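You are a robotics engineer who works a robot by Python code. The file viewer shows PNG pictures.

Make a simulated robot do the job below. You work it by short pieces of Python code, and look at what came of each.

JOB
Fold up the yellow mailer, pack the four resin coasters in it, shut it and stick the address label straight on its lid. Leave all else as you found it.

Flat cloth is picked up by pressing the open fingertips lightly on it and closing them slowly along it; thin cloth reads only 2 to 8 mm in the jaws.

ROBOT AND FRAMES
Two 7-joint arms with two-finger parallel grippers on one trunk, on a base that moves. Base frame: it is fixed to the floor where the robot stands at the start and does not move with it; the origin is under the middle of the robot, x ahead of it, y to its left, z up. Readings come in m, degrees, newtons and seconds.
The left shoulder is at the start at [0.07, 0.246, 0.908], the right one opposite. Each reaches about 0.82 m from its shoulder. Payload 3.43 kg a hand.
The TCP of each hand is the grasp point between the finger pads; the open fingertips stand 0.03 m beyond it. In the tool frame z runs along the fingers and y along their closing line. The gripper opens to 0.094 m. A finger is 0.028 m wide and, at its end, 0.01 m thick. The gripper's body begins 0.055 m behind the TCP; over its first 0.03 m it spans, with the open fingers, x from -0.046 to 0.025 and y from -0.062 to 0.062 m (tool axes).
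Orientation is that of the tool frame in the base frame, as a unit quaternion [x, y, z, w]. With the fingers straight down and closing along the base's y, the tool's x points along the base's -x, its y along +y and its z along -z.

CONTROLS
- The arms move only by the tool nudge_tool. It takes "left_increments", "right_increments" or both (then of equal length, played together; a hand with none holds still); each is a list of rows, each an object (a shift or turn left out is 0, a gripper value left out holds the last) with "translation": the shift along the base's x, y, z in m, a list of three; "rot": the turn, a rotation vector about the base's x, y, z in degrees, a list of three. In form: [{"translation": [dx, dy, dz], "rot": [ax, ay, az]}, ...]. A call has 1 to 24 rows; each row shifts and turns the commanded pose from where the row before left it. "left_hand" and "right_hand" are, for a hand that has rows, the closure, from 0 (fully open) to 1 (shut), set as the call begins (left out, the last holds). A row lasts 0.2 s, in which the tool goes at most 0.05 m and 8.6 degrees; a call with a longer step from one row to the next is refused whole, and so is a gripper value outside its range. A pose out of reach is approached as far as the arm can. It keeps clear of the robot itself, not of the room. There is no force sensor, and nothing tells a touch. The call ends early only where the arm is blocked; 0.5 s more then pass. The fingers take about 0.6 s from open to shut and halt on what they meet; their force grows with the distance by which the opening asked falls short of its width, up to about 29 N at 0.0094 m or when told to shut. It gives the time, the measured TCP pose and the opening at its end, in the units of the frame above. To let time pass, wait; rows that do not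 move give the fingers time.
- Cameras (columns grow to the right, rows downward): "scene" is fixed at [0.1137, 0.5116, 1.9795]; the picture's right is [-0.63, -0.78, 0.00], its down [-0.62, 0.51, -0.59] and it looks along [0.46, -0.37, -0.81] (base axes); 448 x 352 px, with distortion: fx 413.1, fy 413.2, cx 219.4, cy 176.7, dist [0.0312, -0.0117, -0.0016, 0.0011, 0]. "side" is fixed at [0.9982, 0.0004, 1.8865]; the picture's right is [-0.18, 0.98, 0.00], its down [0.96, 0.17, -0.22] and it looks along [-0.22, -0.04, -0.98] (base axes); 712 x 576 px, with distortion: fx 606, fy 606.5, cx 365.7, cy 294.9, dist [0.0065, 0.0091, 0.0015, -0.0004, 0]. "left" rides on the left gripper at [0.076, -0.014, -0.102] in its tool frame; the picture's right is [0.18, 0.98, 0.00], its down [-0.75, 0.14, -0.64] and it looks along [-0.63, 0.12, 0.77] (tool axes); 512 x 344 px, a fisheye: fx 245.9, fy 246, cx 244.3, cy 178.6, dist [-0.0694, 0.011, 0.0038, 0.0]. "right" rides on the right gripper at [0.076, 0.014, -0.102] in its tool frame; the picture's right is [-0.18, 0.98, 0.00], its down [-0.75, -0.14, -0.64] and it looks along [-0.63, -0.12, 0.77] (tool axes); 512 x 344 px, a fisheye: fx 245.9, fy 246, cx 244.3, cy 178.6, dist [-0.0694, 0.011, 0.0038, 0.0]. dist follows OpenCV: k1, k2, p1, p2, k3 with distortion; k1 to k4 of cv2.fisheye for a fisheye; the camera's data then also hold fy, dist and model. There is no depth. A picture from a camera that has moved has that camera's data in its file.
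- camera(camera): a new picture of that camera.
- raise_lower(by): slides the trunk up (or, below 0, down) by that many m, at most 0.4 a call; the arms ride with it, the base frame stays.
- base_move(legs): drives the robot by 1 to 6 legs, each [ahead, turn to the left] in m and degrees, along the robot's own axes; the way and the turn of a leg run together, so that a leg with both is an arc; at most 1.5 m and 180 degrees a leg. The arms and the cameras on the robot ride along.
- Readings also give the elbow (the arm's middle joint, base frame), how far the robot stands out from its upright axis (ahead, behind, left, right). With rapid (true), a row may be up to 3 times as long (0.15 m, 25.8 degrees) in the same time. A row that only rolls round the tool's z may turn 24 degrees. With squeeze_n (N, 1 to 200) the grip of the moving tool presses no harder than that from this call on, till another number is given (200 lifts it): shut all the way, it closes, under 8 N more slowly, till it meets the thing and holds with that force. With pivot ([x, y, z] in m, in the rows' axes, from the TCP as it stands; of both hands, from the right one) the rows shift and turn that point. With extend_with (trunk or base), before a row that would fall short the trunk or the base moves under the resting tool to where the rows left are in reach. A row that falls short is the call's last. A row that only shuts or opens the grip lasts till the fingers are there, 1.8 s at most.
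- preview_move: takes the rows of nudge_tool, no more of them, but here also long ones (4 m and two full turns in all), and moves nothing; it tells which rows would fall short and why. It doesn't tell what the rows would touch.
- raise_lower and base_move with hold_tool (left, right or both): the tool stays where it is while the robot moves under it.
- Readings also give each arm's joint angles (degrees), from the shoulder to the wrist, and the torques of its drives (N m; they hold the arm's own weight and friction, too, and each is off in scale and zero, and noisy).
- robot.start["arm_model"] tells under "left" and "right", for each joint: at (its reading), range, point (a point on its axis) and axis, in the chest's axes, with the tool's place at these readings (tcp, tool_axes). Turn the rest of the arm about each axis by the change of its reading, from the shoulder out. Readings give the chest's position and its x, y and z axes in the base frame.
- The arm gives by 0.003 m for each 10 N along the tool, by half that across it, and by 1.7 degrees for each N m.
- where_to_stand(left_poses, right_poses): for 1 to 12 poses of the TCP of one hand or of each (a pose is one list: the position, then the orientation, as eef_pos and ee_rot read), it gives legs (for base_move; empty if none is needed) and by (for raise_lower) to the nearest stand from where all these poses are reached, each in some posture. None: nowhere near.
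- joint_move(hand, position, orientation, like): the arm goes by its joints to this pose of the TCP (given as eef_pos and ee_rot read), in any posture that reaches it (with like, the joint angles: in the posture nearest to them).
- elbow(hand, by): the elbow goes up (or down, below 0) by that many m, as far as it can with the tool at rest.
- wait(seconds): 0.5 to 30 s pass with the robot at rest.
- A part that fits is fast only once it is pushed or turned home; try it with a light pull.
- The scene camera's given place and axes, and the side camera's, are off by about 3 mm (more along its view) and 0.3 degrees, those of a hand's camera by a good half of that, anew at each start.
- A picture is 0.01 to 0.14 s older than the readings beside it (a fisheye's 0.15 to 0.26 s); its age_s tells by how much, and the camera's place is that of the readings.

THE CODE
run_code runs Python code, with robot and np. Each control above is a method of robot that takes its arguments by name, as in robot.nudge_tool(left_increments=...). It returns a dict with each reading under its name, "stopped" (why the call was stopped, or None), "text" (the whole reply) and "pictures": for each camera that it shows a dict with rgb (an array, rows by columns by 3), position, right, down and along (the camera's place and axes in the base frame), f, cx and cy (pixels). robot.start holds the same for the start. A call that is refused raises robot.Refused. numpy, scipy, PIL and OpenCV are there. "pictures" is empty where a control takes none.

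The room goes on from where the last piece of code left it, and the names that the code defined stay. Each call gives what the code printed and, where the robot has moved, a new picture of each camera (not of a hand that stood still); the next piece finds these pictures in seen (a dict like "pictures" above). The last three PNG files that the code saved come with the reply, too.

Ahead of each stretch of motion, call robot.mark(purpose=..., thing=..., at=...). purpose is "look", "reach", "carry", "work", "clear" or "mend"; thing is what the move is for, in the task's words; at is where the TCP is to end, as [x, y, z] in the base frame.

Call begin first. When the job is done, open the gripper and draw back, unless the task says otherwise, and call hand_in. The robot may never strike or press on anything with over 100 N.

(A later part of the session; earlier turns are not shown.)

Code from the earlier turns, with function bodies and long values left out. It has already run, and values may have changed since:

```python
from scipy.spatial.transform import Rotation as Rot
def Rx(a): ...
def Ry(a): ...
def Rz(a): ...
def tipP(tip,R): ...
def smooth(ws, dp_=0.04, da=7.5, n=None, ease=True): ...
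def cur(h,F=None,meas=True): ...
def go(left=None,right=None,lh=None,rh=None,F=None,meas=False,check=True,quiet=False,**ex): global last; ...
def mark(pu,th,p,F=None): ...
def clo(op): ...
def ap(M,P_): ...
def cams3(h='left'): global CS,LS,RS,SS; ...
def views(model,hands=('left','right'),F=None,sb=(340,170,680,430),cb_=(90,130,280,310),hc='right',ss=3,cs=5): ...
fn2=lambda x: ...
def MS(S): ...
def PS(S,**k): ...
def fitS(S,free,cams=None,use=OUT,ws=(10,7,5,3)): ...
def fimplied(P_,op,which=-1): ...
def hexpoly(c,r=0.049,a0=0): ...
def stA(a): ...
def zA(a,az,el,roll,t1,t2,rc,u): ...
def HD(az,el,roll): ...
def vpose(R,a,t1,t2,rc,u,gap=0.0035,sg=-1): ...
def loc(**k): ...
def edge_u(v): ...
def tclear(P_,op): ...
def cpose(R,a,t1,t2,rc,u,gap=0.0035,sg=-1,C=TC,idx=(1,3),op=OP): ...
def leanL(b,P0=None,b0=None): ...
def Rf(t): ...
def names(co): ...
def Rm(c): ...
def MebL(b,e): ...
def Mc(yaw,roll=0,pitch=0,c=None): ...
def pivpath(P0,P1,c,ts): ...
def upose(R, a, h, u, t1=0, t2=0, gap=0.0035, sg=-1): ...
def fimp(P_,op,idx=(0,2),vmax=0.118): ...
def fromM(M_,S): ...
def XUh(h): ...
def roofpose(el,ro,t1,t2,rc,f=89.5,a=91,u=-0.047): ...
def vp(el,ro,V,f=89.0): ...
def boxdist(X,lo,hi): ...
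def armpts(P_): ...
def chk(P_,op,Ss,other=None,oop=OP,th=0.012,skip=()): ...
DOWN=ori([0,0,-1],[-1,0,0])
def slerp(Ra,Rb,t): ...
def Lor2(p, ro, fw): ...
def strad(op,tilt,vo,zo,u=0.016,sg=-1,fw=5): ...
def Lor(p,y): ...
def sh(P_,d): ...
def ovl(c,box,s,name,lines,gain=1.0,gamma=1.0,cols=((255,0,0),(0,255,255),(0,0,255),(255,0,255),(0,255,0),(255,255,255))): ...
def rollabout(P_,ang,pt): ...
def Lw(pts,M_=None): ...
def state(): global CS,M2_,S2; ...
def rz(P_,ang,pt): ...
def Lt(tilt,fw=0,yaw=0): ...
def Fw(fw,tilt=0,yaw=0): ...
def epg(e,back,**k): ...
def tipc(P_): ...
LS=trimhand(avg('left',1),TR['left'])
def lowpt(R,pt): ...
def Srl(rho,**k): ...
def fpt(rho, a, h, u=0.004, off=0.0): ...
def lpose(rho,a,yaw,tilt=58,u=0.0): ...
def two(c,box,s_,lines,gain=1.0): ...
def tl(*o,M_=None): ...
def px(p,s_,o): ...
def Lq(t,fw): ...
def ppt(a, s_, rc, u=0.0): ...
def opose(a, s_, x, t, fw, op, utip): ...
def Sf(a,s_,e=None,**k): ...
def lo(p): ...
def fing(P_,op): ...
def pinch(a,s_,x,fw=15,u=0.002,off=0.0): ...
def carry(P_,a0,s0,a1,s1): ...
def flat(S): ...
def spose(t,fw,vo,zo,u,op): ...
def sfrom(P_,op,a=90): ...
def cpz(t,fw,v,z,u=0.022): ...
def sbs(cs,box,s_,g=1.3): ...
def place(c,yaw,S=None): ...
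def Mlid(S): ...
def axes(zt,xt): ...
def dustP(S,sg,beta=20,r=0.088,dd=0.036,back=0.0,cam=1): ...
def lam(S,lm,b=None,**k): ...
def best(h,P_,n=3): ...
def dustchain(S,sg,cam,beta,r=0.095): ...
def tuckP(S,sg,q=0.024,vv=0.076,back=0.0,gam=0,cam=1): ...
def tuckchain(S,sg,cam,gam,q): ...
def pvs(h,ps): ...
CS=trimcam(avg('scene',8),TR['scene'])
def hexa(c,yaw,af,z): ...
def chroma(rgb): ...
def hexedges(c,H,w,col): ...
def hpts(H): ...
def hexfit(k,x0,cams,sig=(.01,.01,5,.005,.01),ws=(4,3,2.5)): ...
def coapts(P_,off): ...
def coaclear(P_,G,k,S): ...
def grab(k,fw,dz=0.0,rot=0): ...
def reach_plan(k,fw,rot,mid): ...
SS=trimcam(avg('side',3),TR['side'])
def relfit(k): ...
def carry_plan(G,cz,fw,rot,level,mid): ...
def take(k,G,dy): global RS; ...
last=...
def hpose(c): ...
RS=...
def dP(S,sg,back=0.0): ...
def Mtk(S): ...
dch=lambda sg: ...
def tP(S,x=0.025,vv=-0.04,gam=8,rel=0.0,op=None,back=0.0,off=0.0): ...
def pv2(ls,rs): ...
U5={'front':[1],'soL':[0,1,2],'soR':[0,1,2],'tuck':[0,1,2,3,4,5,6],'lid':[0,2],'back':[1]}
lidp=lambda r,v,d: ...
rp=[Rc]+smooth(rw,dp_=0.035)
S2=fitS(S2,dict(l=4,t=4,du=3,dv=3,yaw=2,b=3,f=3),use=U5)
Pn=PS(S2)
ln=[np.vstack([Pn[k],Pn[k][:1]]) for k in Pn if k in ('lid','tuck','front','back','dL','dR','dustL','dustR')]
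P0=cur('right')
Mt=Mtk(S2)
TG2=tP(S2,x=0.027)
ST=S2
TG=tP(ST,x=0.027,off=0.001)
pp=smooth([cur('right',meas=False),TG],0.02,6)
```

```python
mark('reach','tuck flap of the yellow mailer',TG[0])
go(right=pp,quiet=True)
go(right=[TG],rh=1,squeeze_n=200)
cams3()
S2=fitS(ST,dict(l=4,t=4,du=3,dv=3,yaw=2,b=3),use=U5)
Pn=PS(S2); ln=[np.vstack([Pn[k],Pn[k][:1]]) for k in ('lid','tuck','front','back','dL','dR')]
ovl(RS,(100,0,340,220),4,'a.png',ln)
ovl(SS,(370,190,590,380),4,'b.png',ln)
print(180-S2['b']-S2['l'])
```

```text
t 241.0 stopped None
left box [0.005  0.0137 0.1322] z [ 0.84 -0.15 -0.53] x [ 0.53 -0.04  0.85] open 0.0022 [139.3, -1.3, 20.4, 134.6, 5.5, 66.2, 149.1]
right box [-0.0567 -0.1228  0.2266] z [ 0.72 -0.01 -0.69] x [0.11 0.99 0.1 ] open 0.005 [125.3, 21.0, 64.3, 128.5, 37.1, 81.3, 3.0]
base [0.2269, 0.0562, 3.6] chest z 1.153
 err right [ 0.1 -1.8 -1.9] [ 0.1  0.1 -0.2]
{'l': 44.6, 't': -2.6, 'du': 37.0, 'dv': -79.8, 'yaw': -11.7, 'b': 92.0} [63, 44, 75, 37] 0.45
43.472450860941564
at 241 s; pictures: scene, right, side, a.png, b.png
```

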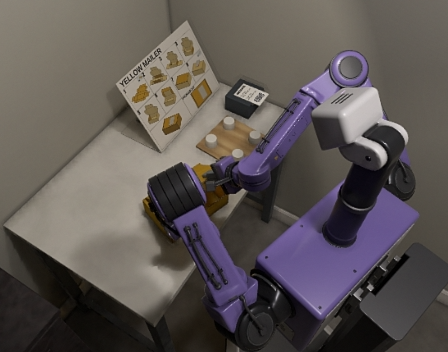

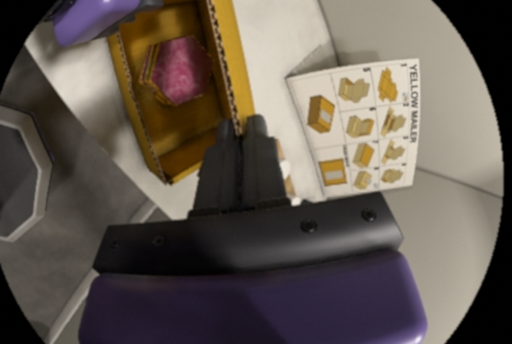

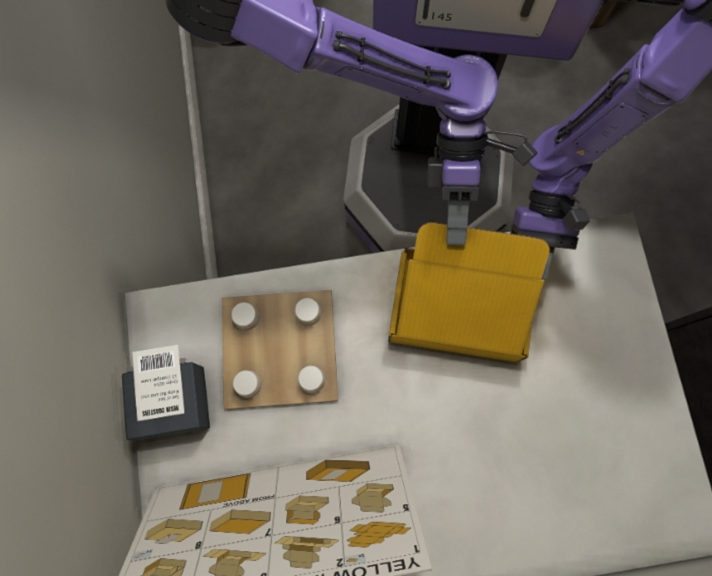

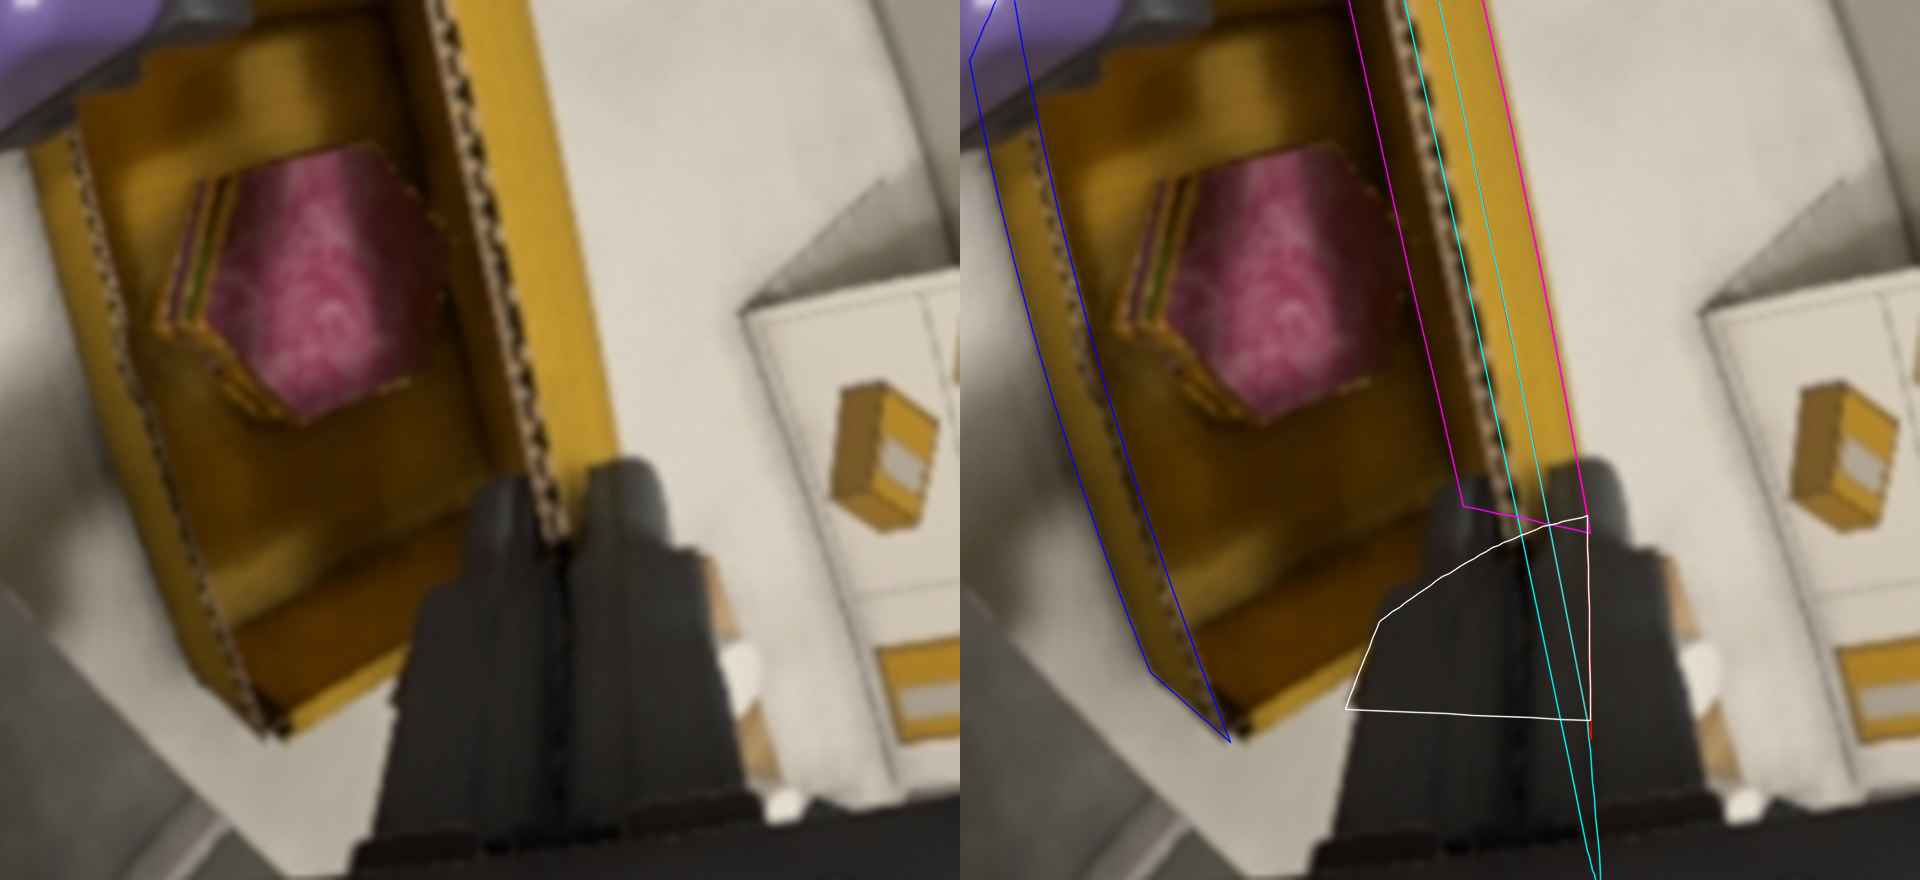

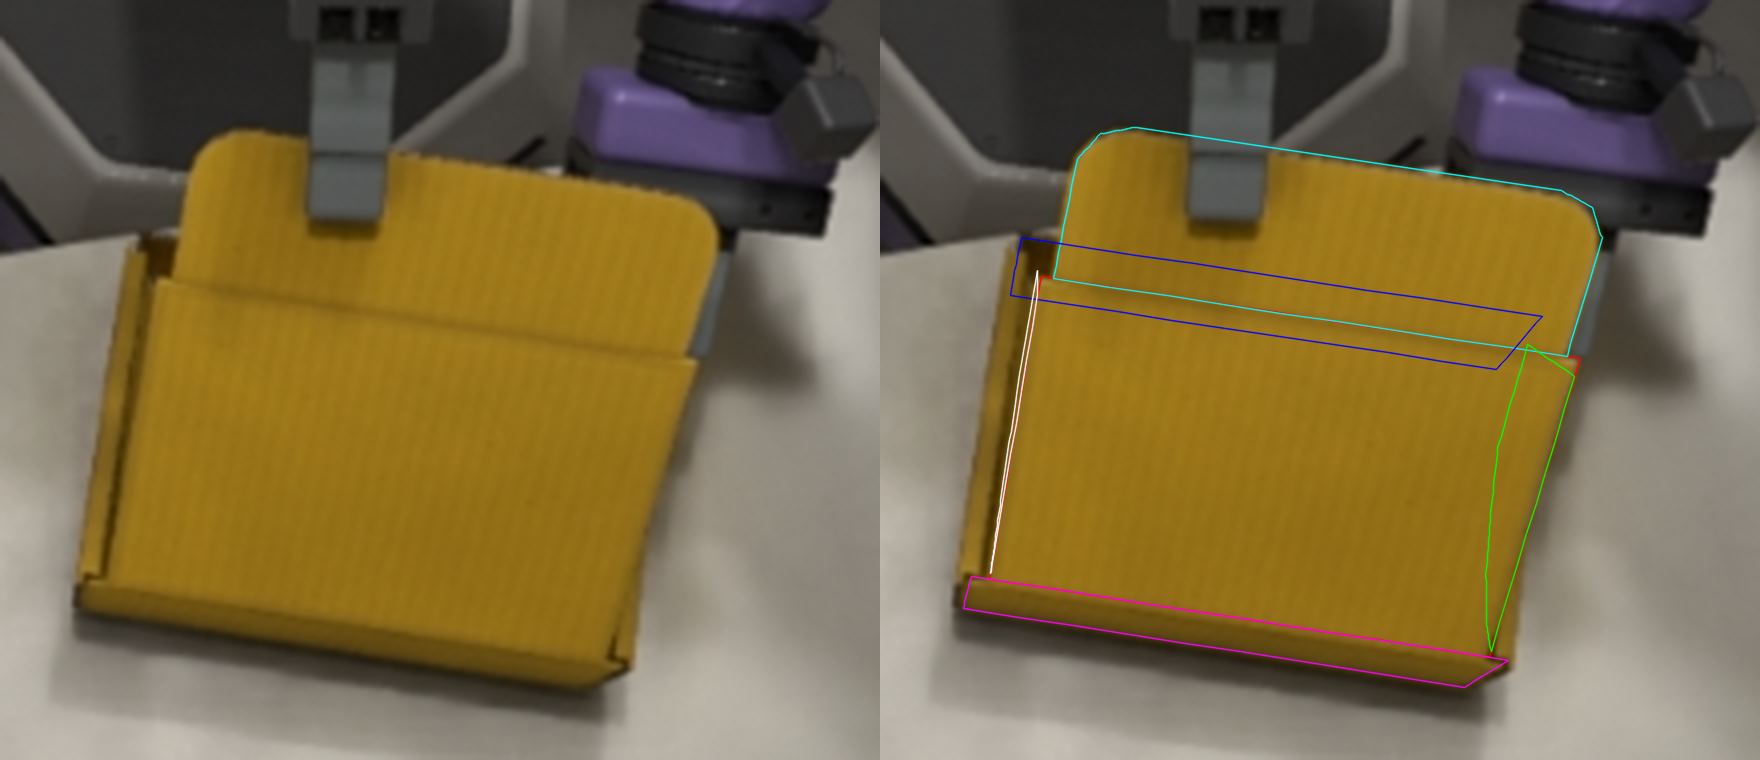

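```python
ST=dict(ST,du=37.0,dv=-79.8,yaw=-11.7,b=92.1,l=44.4,t=0); LM=180-ST['b']-ST['l']
M1=MS(ST); iM1=np.linalg.inv(M1); RB=M1[:3,:3]
L0=cur('left',meas=False); R0c=cur('right',meas=False)
print(lo(L0[0]),lo(tipc(L0)))
def LD(tip,roll=-12,pitch=0,yaw=180): return ap(M1,tipP(tip,Ry(pitch)@Rx(roll)@Rz(yaw)@DOWN))
LBk=LD((0.0745+0.003+0.014+0.001,-0.02,0.058),roll=0)
print(LBk)
def mid(Pa,Pb,fr,loc): return (ap(M1,(np.array(loc,float),np.eye(3)))[0],slerp(Pa[1],Pb[1],fr))
```

```text
[-0.0519267   0.09918558  0.13112176] [-0.026498    0.09977587  0.11521475]
(array([ 0.12197446, -0.13324993,  0.088     ]), array([[ 0.97922281, -0.2027873 ,  0.        ],
       [-0.2027873 , -0.97922281,  0.        ],
       [ 0.        ,  0.        , -1.        ]]))
at 241 s; pictures: none, as the robot has not moved
```

```python
def W(loc,fr): return (ap(M1,(np.array(loc,float),np.eye(3)))[0],slerp(L0[1],LBk[1],fr))
z0=L0[1][:,2]
La=(L0[0]-0.036*z0,L0[1])
print(lo(La[0]))
LBk1=(LBk[0]+RB@np.array([0.004,0,0.0]),LBk[1])
ways=[L0,La,W((-0.088,0.135,0.160),0.05),W((-0.045,0.16,0.19),0.25),W((0.04,0.11,0.20),0.6),W((0.10,0.02,0.16),0.93),W((0.102,-0.018,0.115),1),LBk]
lp=[L0]+smooth(ways,0.035,7)
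print(len(lp),pvs('left',lp))
for i,P_ in enumerate(lp):
    print(i,lo(P_[0]).round(3),chk(P_,0.016,[ST],cur('right'),0.005,th=0.01))
```

```text
[-0.08244114  0.09847722  0.15021017]
15 every row is in reach
0 [-0.052  0.099  0.131] ['fin+/dL 10', 'fin-/dL 3', 'tip+/dL 10', 'tip-/dL 3', 'other 25']
1 [-0.073  0.097  0.142] ['tip-/dL 1', 'other 24']
2 [-0.086  0.118  0.156] []
3 [-0.08   0.145  0.17 ] []
4 [-0.053  0.158  0.187] []
5 [-0.026  0.158  0.194] ['body/tuck 10']
6 [0.004 0.142 0.198] []
7 [0.03 0.12 0.2 ] []
8 [0.053 0.096 0.198] []
9 [0.074 0.07  0.189] []
10 [0.091 0.044 0.175] []
11 [0.101 0.017 0.158] []
12 [ 0.103 -0.009  0.135] []
13 [ 0.099 -0.019  0.104] []
14 [ 0.092 -0.02   0.088] ['fin+/back 6', 'fin+/lid 6', 'fin-/back 6', 'fin-/lid 6', 'tip+/back 5', 'tip+/lid 5', 'tip-/back 5', 'tip-/lid 5']
at 241 s; pictures: scene, side
```

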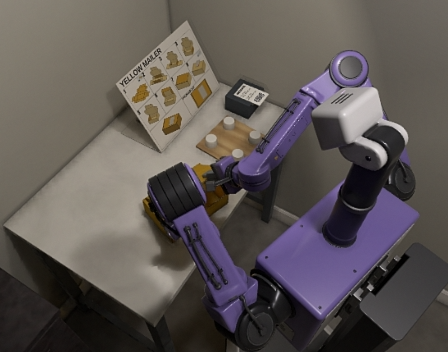

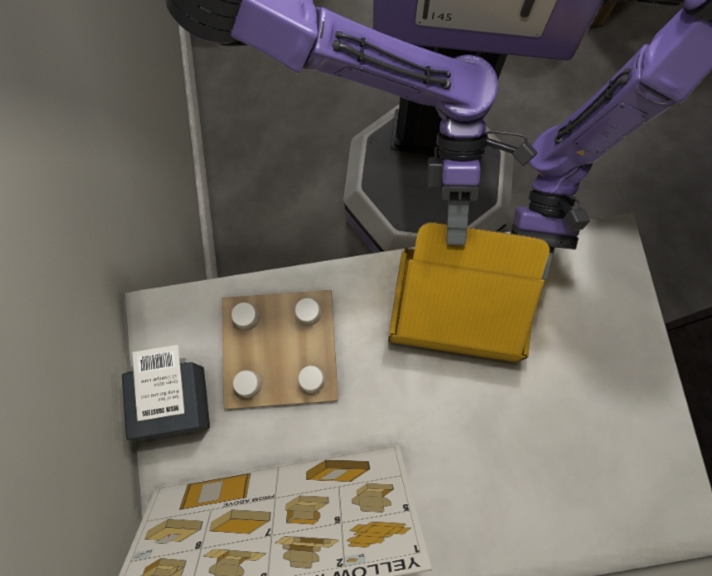

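```python
La=(L0[0]-0.044*z0,L0[1])
ways=[L0,La,W((-0.092,0.135,0.163),0.05),W((-0.045,0.168,0.188),0.25),W((0.045,0.12,0.20),0.6),W((0.102,0.02,0.16),0.93),W((0.103,-0.018,0.115),1),LBk]
fine=smooth(ways,0.008,2)
for i,P_ in enumerate(fine):
    c_=chk(P_,0.014 if i<30 else 0.08,[ST],cur('right'),0.005,th=0.012)
    if c_: print(i,lo(P_[0]).round(3),c_)
lp=[L0,(L0[0]-0.012*z0,L0[1]),(L0[0]-0.032*z0,L0[1])]+smooth([(L0[0]-0.032*z0,L0[1])]+ways[1:],0.03,6.5)
print(len(lp),pvs('left',lp))
for i,P_ in enumerate(lp): print(i,lo(P_[0]).round(3))
```

```text
0 [-0.057  0.098  0.134] ['fin+/dL 10', 'fin-/dL 2', 'tip+/dL 10', 'tip-/dL 1', 'other 24']
1 [-0.064  0.097  0.137] ['fin-/dL 9', 'tip+/dL 11', 'tip-/dL 0', 'other 24']
2 [-0.071  0.096  0.141] ['tip+/dL 11', 'tip-/dL -1', 'other 24']
3 [-0.078  0.096  0.145] ['tip+/dL 12', 'tip-/dL 2', 'other 24']
4 [-0.084  0.096  0.149] ['tip-/dL 9', 'other 24']
5 [-0.089  0.098  0.154] ['other 25']
6 [-0.09   0.105  0.157] ['other 29']
57 [ 0.097 -0.019  0.099] ['tip+/back 10', 'tip+/lid 10', 'tip-/back 10', 'tip-/lid 10']
58 [ 0.094 -0.02   0.092] ['fin+/back 10', 'fin+/lid 10', 'fin-/back 10', 'fin-/lid 10', 'tip+/back 6', 'tip+/lid 7', 'tip-/back 6', 'tip-/lid 7']
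59 [ 0.092 -0.02   0.088] ['fin+/back 6', 'fin+/lid 6', 'fin-/back 6', 'fin-/lid 6', 'tip+/back 5', 'tip+/lid 5', 'tip-/back 5', 'tip-/lid 5']
19 d would fall short: row 5 (row 5: joint 4 at its end (1 is at the shoulder); short by 0.028 m and 2.0 degrees; another posture of the arm reaches the last pose; with extend_with the robot looks for a place from which the rows are in reach)
0 [-0.052  0.099  0.131]
1 [-0.062  0.099  0.137]
2 [-0.079  0.099  0.148]
3 [-0.09   0.105  0.157]
4 [-0.092  0.133  0.162]
5 [-0.076  0.153  0.175]
6 [-0.053  0.166  0.186]
7 [-0.026  0.167  0.192]
8 [-0.     0.156  0.196]
9 [0.023 0.14  0.199]
10 [0.044 0.121 0.2  ]
11 [0.062 0.098 0.197]
12 [0.077 0.075 0.189]
13 [0.09  0.052 0.179]
14 [0.1   0.029 0.165]
15 [0.104 0.006 0.149]
16 [ 0.105 -0.014  0.128]
17 [ 0.098 -0.019  0.101]
18 [ 0.092 -0.02   0.088]
at 241 s; pictures: scene, side
```

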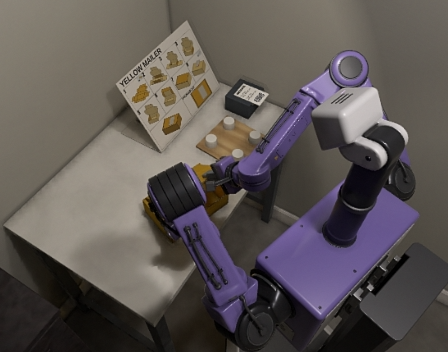

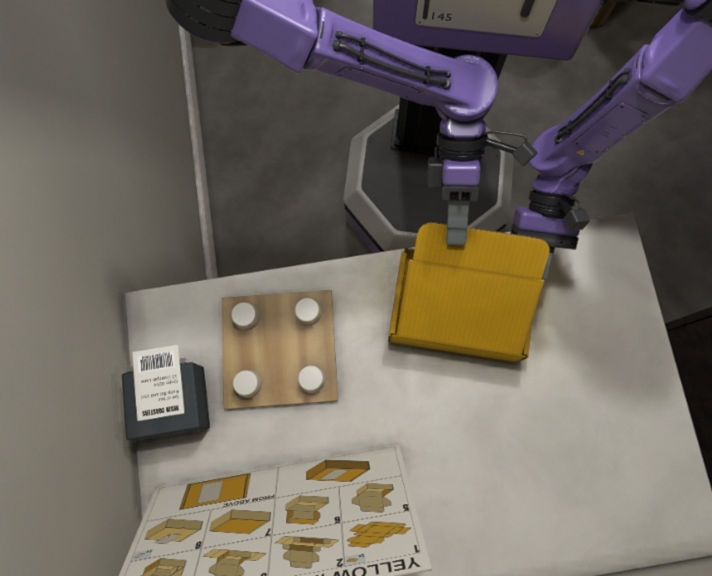

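```python
def W(loc,fr,yw=0): return (ap(M1,(np.array(loc,float),np.eye(3)))[0],Rz(yw)@slerp(L0[1],LBk[1],fr))
Lb=W((-0.080,0.100,0.143),0)
ways=[Lb,W((-0.089,0.106,0.147),0,1),W((-0.086,0.137,0.150),0.04,3),W((-0.040,0.168,0.178),0.25,3),W((0.045,0.12,0.198),0.6),W((0.102,0.02,0.16),0.93),W((0.103,-0.018,0.115),1),LBk]
fine=smooth([L0]+ways,0.008,2)
for i,P_ in enumerate(fine):
    c_=chk(P_,0.014 if i<30 else 0.08,[ST],cur('right'),0.005,th=0.012)
    if c_: print(i,lo(P_[0]).round(3),c_)
lp=[L0,W((-0.063,0.1,0.136),0),Lb]+smooth(ways,0.03,6.5)
print(len(lp),pvs('left',lp))
```

```text
0 [-0.057  0.098  0.133] ['fin+/dL 10', 'fin-/dL 2', 'tip+/dL 10', 'tip-/dL 1', 'other 25']
1 [-0.064  0.098  0.136] ['fin-/dL 9', 'tip+/dL 10', 'tip-/dL 1', 'other 26']
2 [-0.072  0.098  0.139] ['tip+/dL 9', 'tip-/dL 2', 'other 27']
3 [-0.079  0.1    0.142] ['tip+/dL 8', 'tip-/dL 4', 'other 29']
4 [-0.086  0.102  0.145] ['tip+/dL 10', 'tip-/dL 12']
19 [-0.022  0.167  0.184] ['body/tuck 12']
20 [-0.015  0.164  0.186] ['body/tuck 12']
55 [ 0.097 -0.019  0.099] ['tip+/back 10', 'tip+/lid 10', 'tip-/back 10', 'tip-/lid 10']
56 [ 0.094 -0.02   0.092] ['fin+/back 10', 'fin+/lid 10', 'fin-/back 10', 'fin-/lid 10', 'tip+/back 6', 'tip+/lid 7', 'tip-/back 6', 'tip-/lid 7']
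57 [ 0.092 -0.02   0.088] ['fin+/back 6', 'fin+/lid 6', 'fin-/back 6', 'fin-/lid 6', 'tip+/back 5', 'tip+/lid 5', 'tip-/back 5', 'tip-/lid 5']
18 every row is in reach
at 241 s; pictures: scene, side
```

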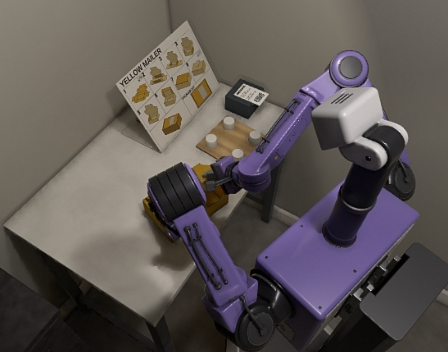

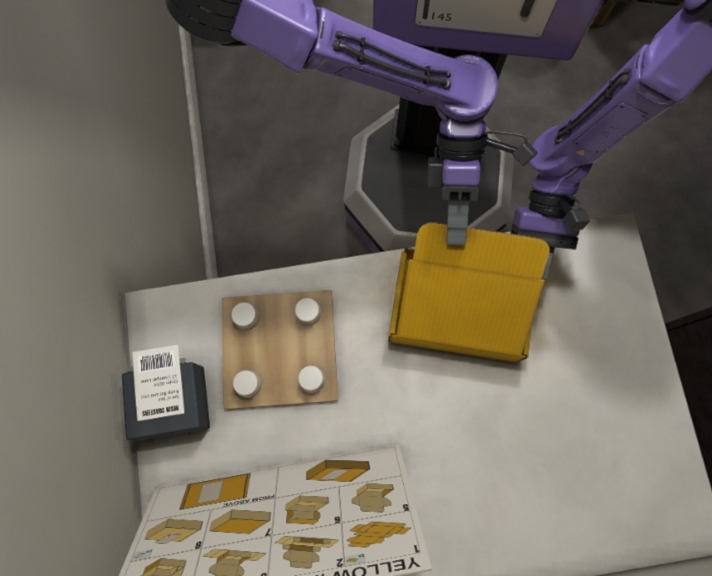

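```python
for i,P_ in enumerate(lp): print(i,lo(P_[0]).round(3))
mark('reach','back wall of the yellow mailer, to steady it',LBk[0])
go(left=lp[:8],lh=clo(0.014))
cams3()
S2=fitS(ST,dict(l=4,t=4,du=3,dv=3,yaw=2,b=3),use=U5)
Pn=PS(S2); ln=[np.vstack([Pn[k],Pn[k][:1]]) for k in ('lid','tuck','front','back','dL','dR')]
ovl(LS,(150,0,450,260),3,'a.png',ln)
ovl(SS,(370,190,590,380),4,'b.png',ln)
print(180-S2['b']-S2['l'],last['right_opening'])
```

```text
0 [-0.052  0.099  0.131]
1 [-0.063  0.1    0.136]
2 [-0.08   0.1    0.143]
3 [-0.09   0.115  0.148]
4 [-0.082  0.143  0.152]
5 [-0.061  0.159  0.166]
6 [-0.037  0.168  0.179]
7 [-0.01   0.162  0.188]
8 [0.015 0.147 0.194]
9 [0.037 0.128 0.198]
10 [0.057 0.105 0.196]
11 [0.073 0.082 0.19 ]
12 [0.088 0.057 0.18 ]
13 [0.099 0.032 0.167]
14 [0.104 0.008 0.151]
15 [ 0.105 -0.013  0.13 ]
16 [ 0.099 -0.019  0.102]
17 [ 0.092 -0.02   0.088]
t 243.5 stopped None
left box [0.0562 0.0685 0.1889] z [ 0.59 -0.1  -0.8 ] x [ 0.8  -0.09  0.6 ] open 0.014 [156.7, -2.5, 6.7, 124.2, 46.5, 7.1, 137.8]
right box [-0.0586 -0.1219  0.228 ] z [ 0.73 -0.01 -0.69] x [0.11 0.99 0.09] open 0.0018 [125.6, 21.0, 64.4, 128.6, 37.1, 81.5, 2.9]
base [0.2269, 0.0562, 3.6] chest z 1.1528
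 err left [-2.2  2.3  1.3] [ 0.  -0.1 -0.2]
{'l': 46.2, 't': -7.4, 'du': 36.3, 'dv': -81.3, 'yaw': -10.8, 'b': 91.5} [65, 18, 65, 48] 0.69
42.25988363564908 0.0018
at 244 s; pictures: scene, right, left, side, a.png, b.png
```

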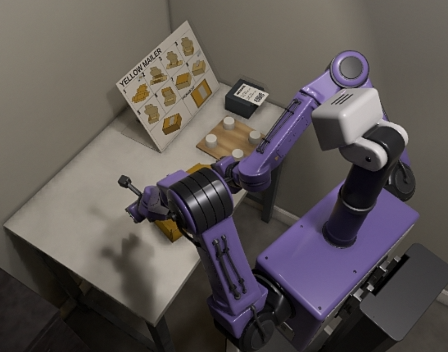

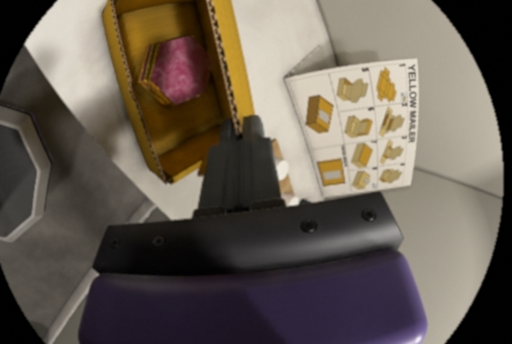

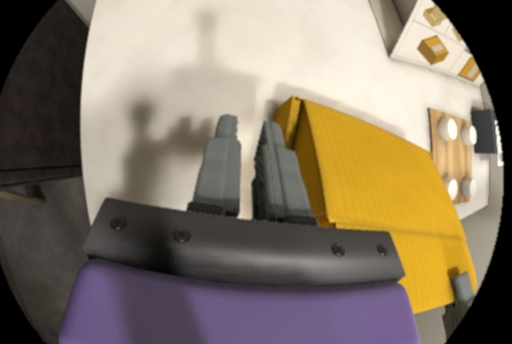

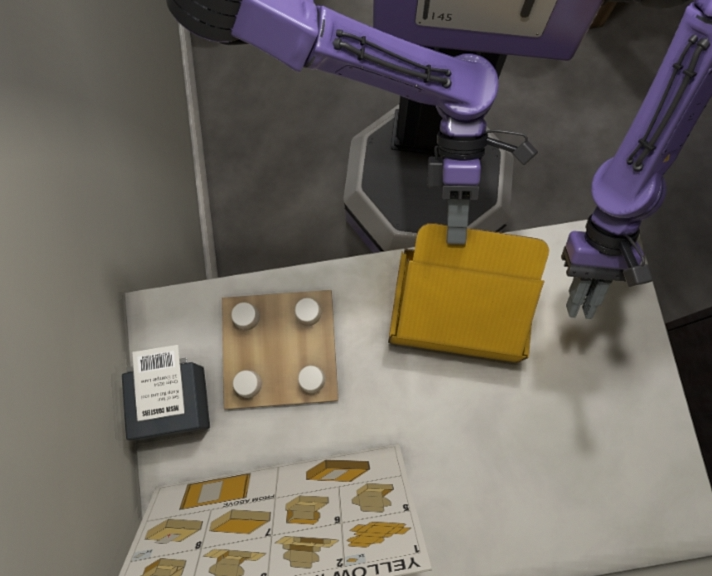

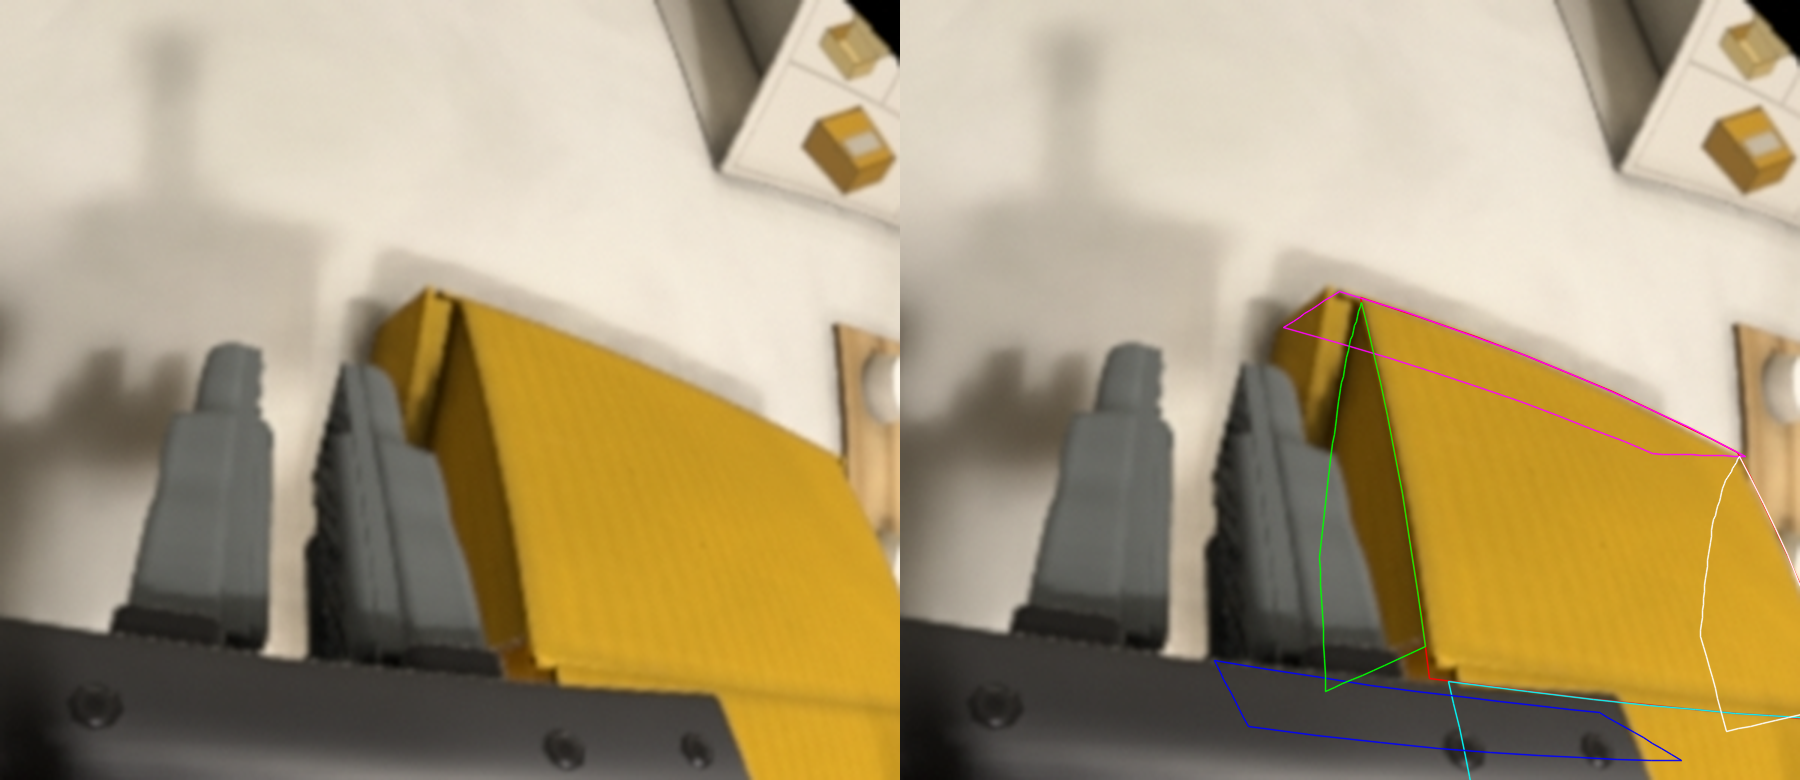

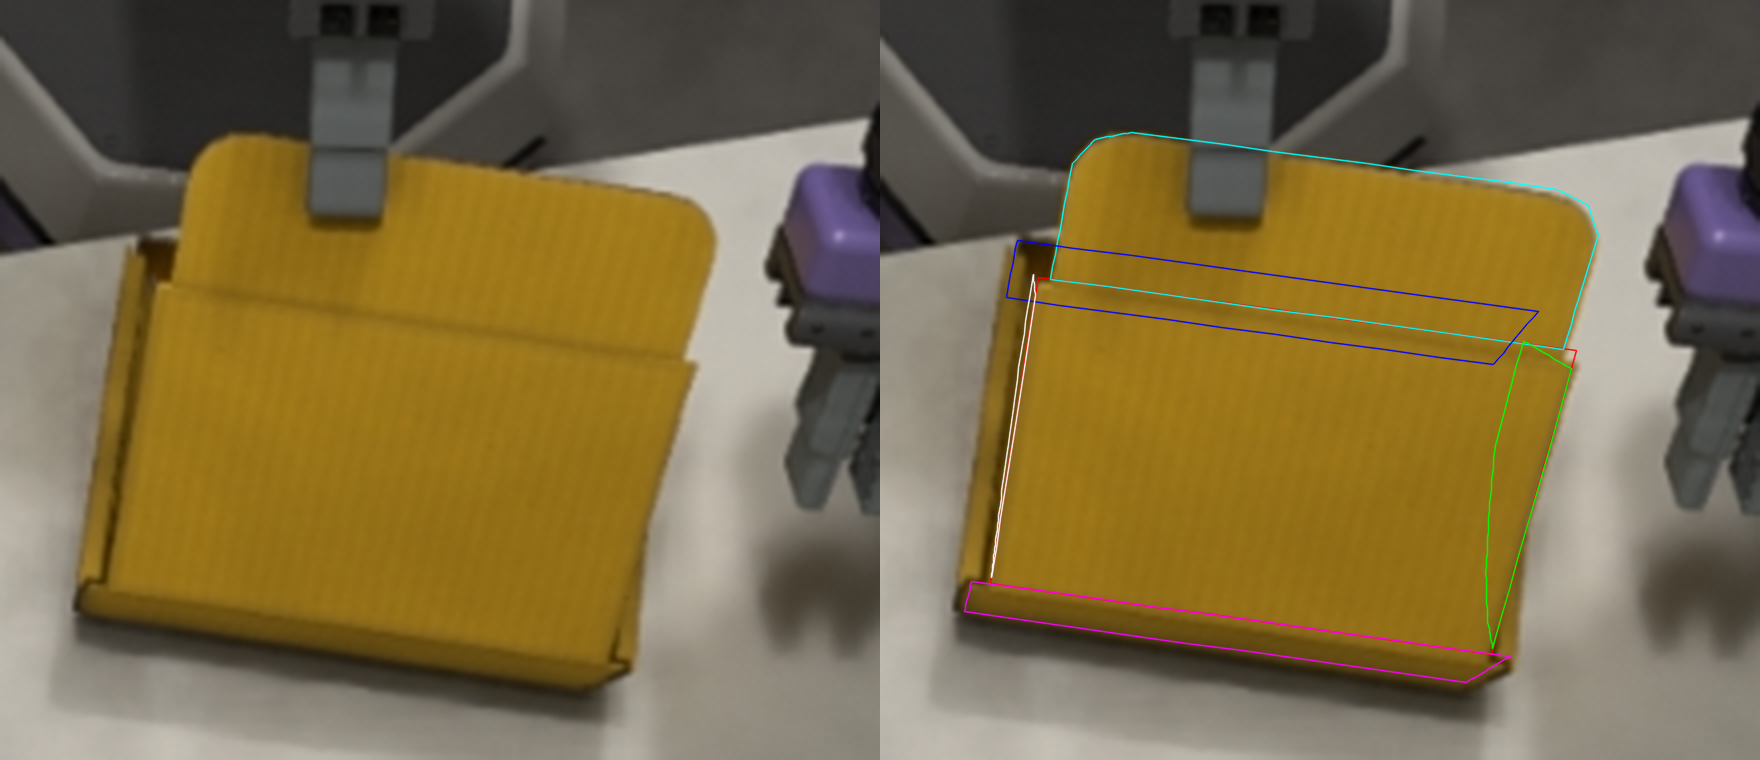

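```python
print(U5)
S2=fitS(ST,dict(l=4,t=3,du=3,dv=3,yaw=2,b=3),use=U5,cams=[SS,CS])
S3=fitS(ST,dict(l=4,t=3,du=3,dv=3,yaw=2,b=3),use=U5,cams=[SS,CS,RS])
S4=fitS(ST,dict(l=4,t=3,du=3,dv=3,yaw=2,b=3,f=3),use=U5,cams=[SS,RS],ws=(5,4,3,2))
Pn=PS(S3); ln=[np.vstack([Pn[k],Pn[k][:1]]) for k in ('lid','tuck','front','back','dL','dR')]
ovl(RS,(80,0,320,220),4,'a.png',ln)
ovl(SS,(370,190,590,380),4,'b.png',ln)
ovl(CS,(130,150,250,260),7,'c.png',ln,1.3)
```

```text
{'front': [1], 'soL': [0, 1, 2], 'soR': [0, 1, 2], 'tuck': [0, 1, 2, 3, 4, 5, 6], 'lid': [0, 2], 'back': [1]}
{'l': 45.7, 't': -0.9, 'du': 38.3, 'dv': -81.9, 'yaw': -11.3, 'b': 90.9} [66, 16] 0.27
{'l': 44.9, 't': -2.1, 'du': 38.2, 'dv': -81.7, 'yaw': -11.0, 'b': 91.5} [67, 19, 42] 0.28
{'l': 48.0, 't': -10.8, 'du': 37.8, 'dv': -80.4, 'yaw': -11.3, 'b': 91.3, 'f': 83.8} [52, 43] 0.26
at 244 s; pictures: a.png, b.png, c.png
```

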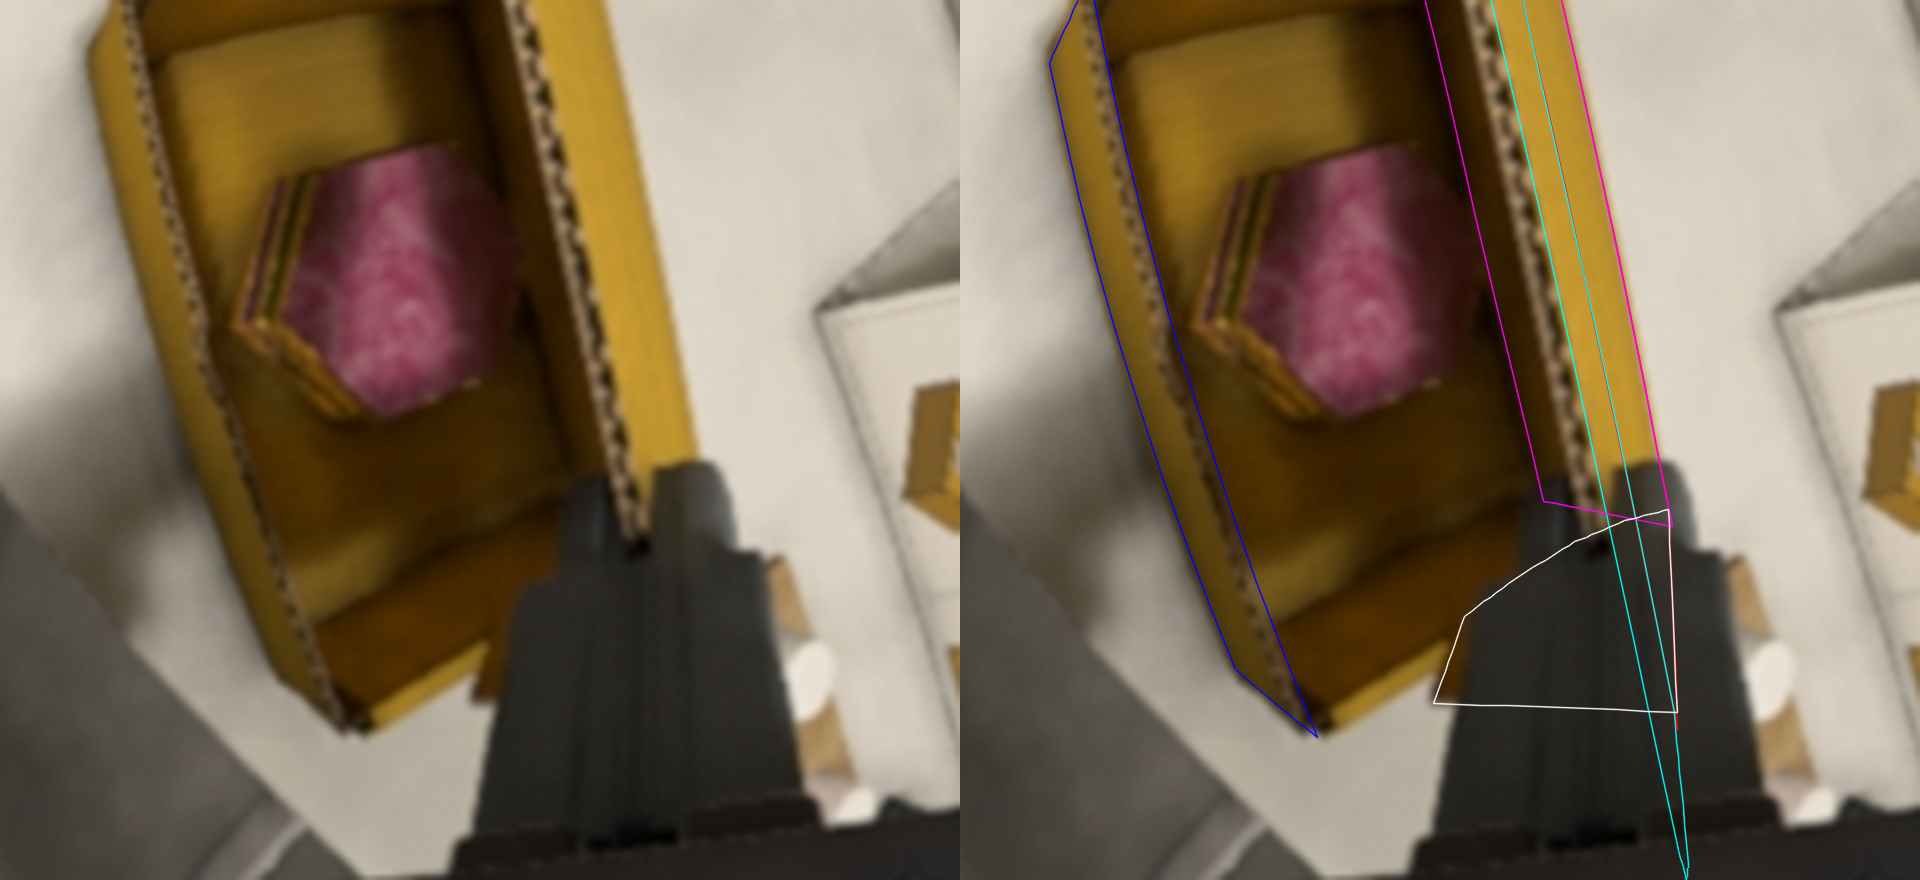

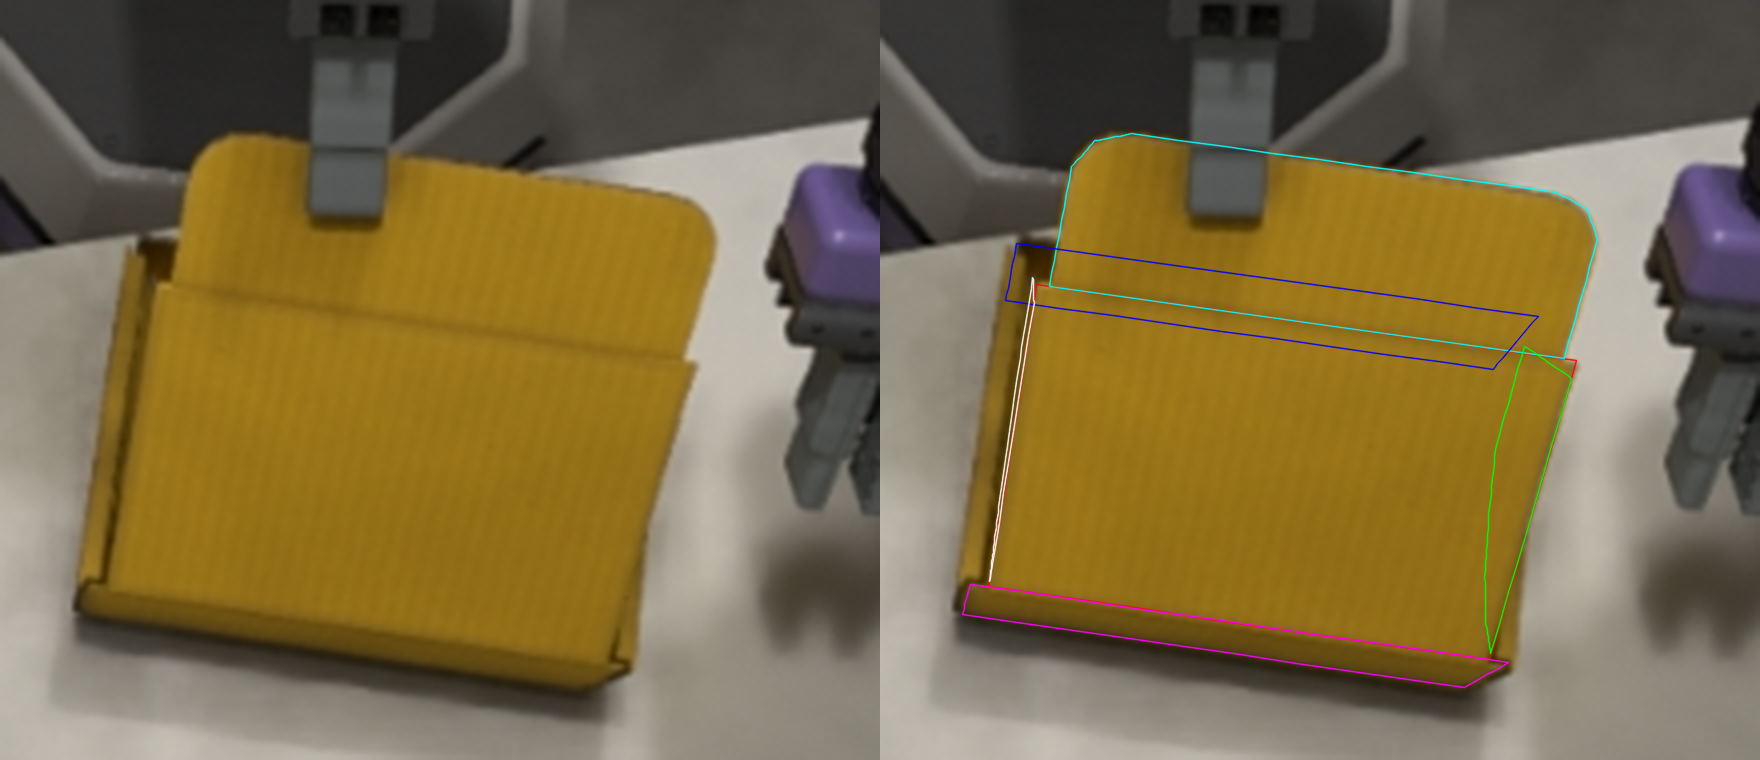

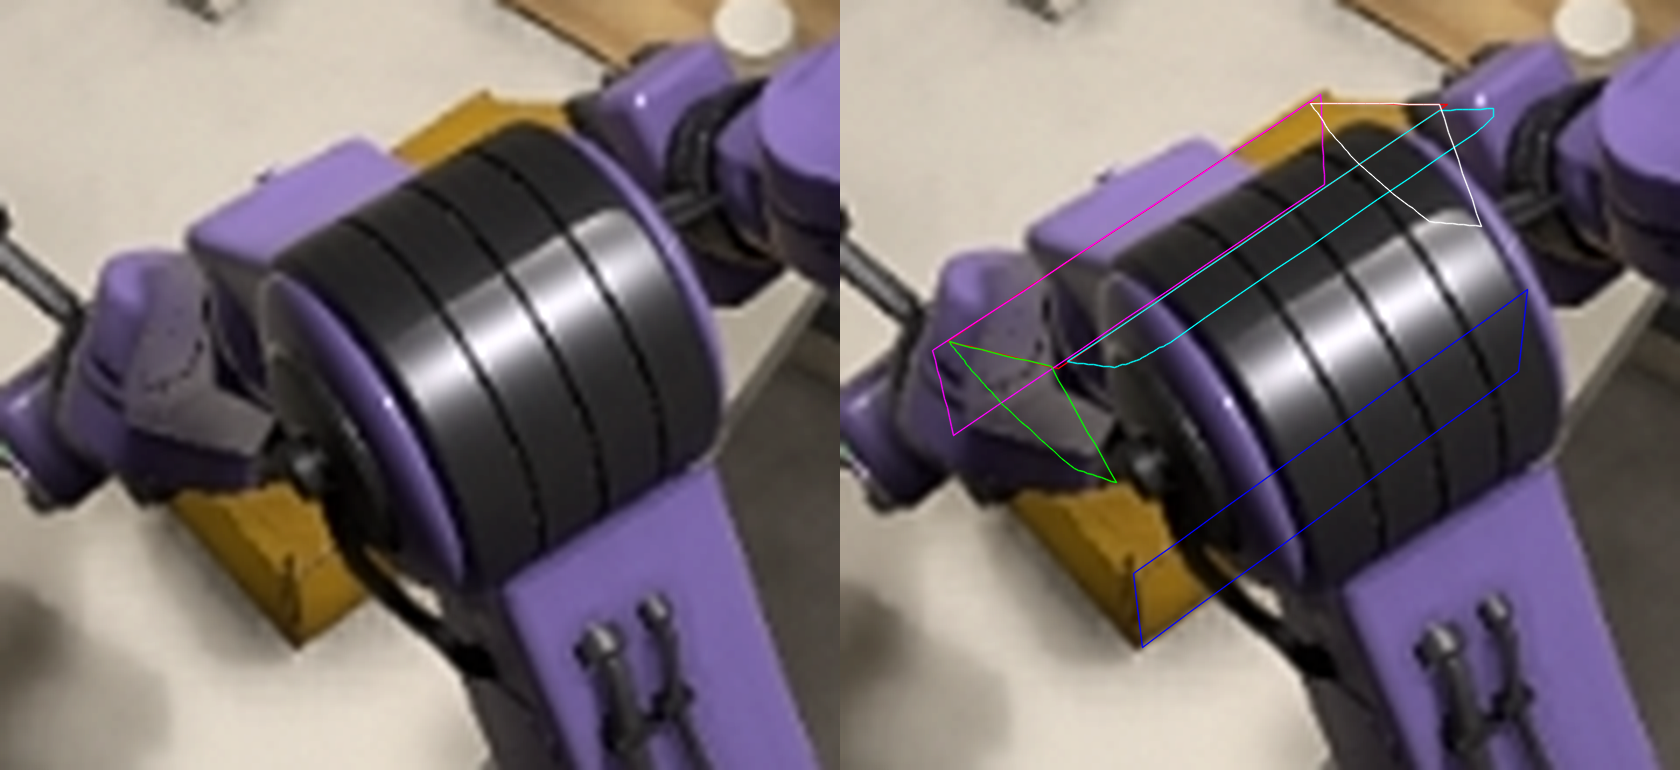

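```python
ST=dict(ST,du=38.2,dv=-81.8,yaw=-11.1,b=91.2,l=45.3,t=-1.0); LM=180-ST['b']-ST['l']
M1=MS(ST); iM1=np.linalg.inv(M1); RB=M1[:3,:3]
LBk=LD((0.0745+0.003+0.014+0.0005,-0.025,0.056),roll=0)
Lc=cur('left',meas=False); R0c=cur('right',meas=False)
ways=[Lc,W((0.047,0.12,0.198),0.6),W((0.103,0.02,0.16),0.93),W((0.104,-0.022,0.113),1),LBk]
n=12
lp=smooth(ways,0.03,6.5,n=n)
iT0=np.linalg.inv(Mtk(ST))
ts=np.array([0.6]+[1]*(n-2)+[0.5]); ts=np.cumsum(ts)/ts.sum()
Ss=[lam(ST,LM+(43-LM)*a,t=-1+67*a) for a in ts]
rr=[ap(Mtk(S_)@iT0,R0c) for S_ in Ss]
print(pv2(lp,rr))
for i in range(n): print(i,lo(lp[i][0]).round(3),chk(lp[i],0.07,[Ss[i]],rr[i],0.003,th=0.012),chk(rr[i],0.003,[Ss[i]],th=0.015,skip=('tuck',)),lo(rr[i][0]).round(3))
rel=ap(iT0,R0c); print('tip in flap frame',tipc(rel),rel[1].round(2))
```

```text
every row is in reach
0 [0.005 0.155 0.192] [] [] [-0.09  -0.042  0.225]
1 [0.026 0.14  0.196] [] [] [-0.095 -0.042  0.218]
2 [0.045 0.122 0.198] [] [] [-0.099 -0.042  0.211]
3 [0.061 0.102 0.196] [] [] [-0.103 -0.042  0.204]
4 [0.075 0.081 0.19 ] [] [] [-0.105 -0.042  0.196]
5 [0.087 0.06  0.181] [] [] [-0.107 -0.042  0.188]
6 [0.097 0.038 0.171] [] [] [-0.108 -0.042  0.18 ]
7 [0.104 0.017 0.158] [] [] [-0.108 -0.042  0.172]
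8 [ 0.106 -0.004  0.142] [] [] [-0.107 -0.042  0.164]
9 [ 0.105 -0.02   0.122] [] [] [-0.106 -0.042  0.156]
10 [ 0.098 -0.024  0.097] ['tip+/back 9', 'tip+/lid 10', 'tip-/back 9', 'tip-/lid 10'] [] [-0.103 -0.042  0.149]
11 [ 0.092 -0.025  0.086] ['fin+/back 4', 'fin+/lid 4', 'fin-/back 4', 'fin-/lid 4', 'tip+/back 3', 'tip+/lid 4', 'tip-/back 3', 'tip-/lid 4'] [] [-0.102 -0.042  0.145]
tip in flap frame [ 0.34060484 -0.03843514  0.00285007] [[ 0.13  0.01 -0.99]
 [ 0.99 -0.01  0.13]
 [-0.01 -1.   -0.01]]
at 244 s; pictures: scene, side
```

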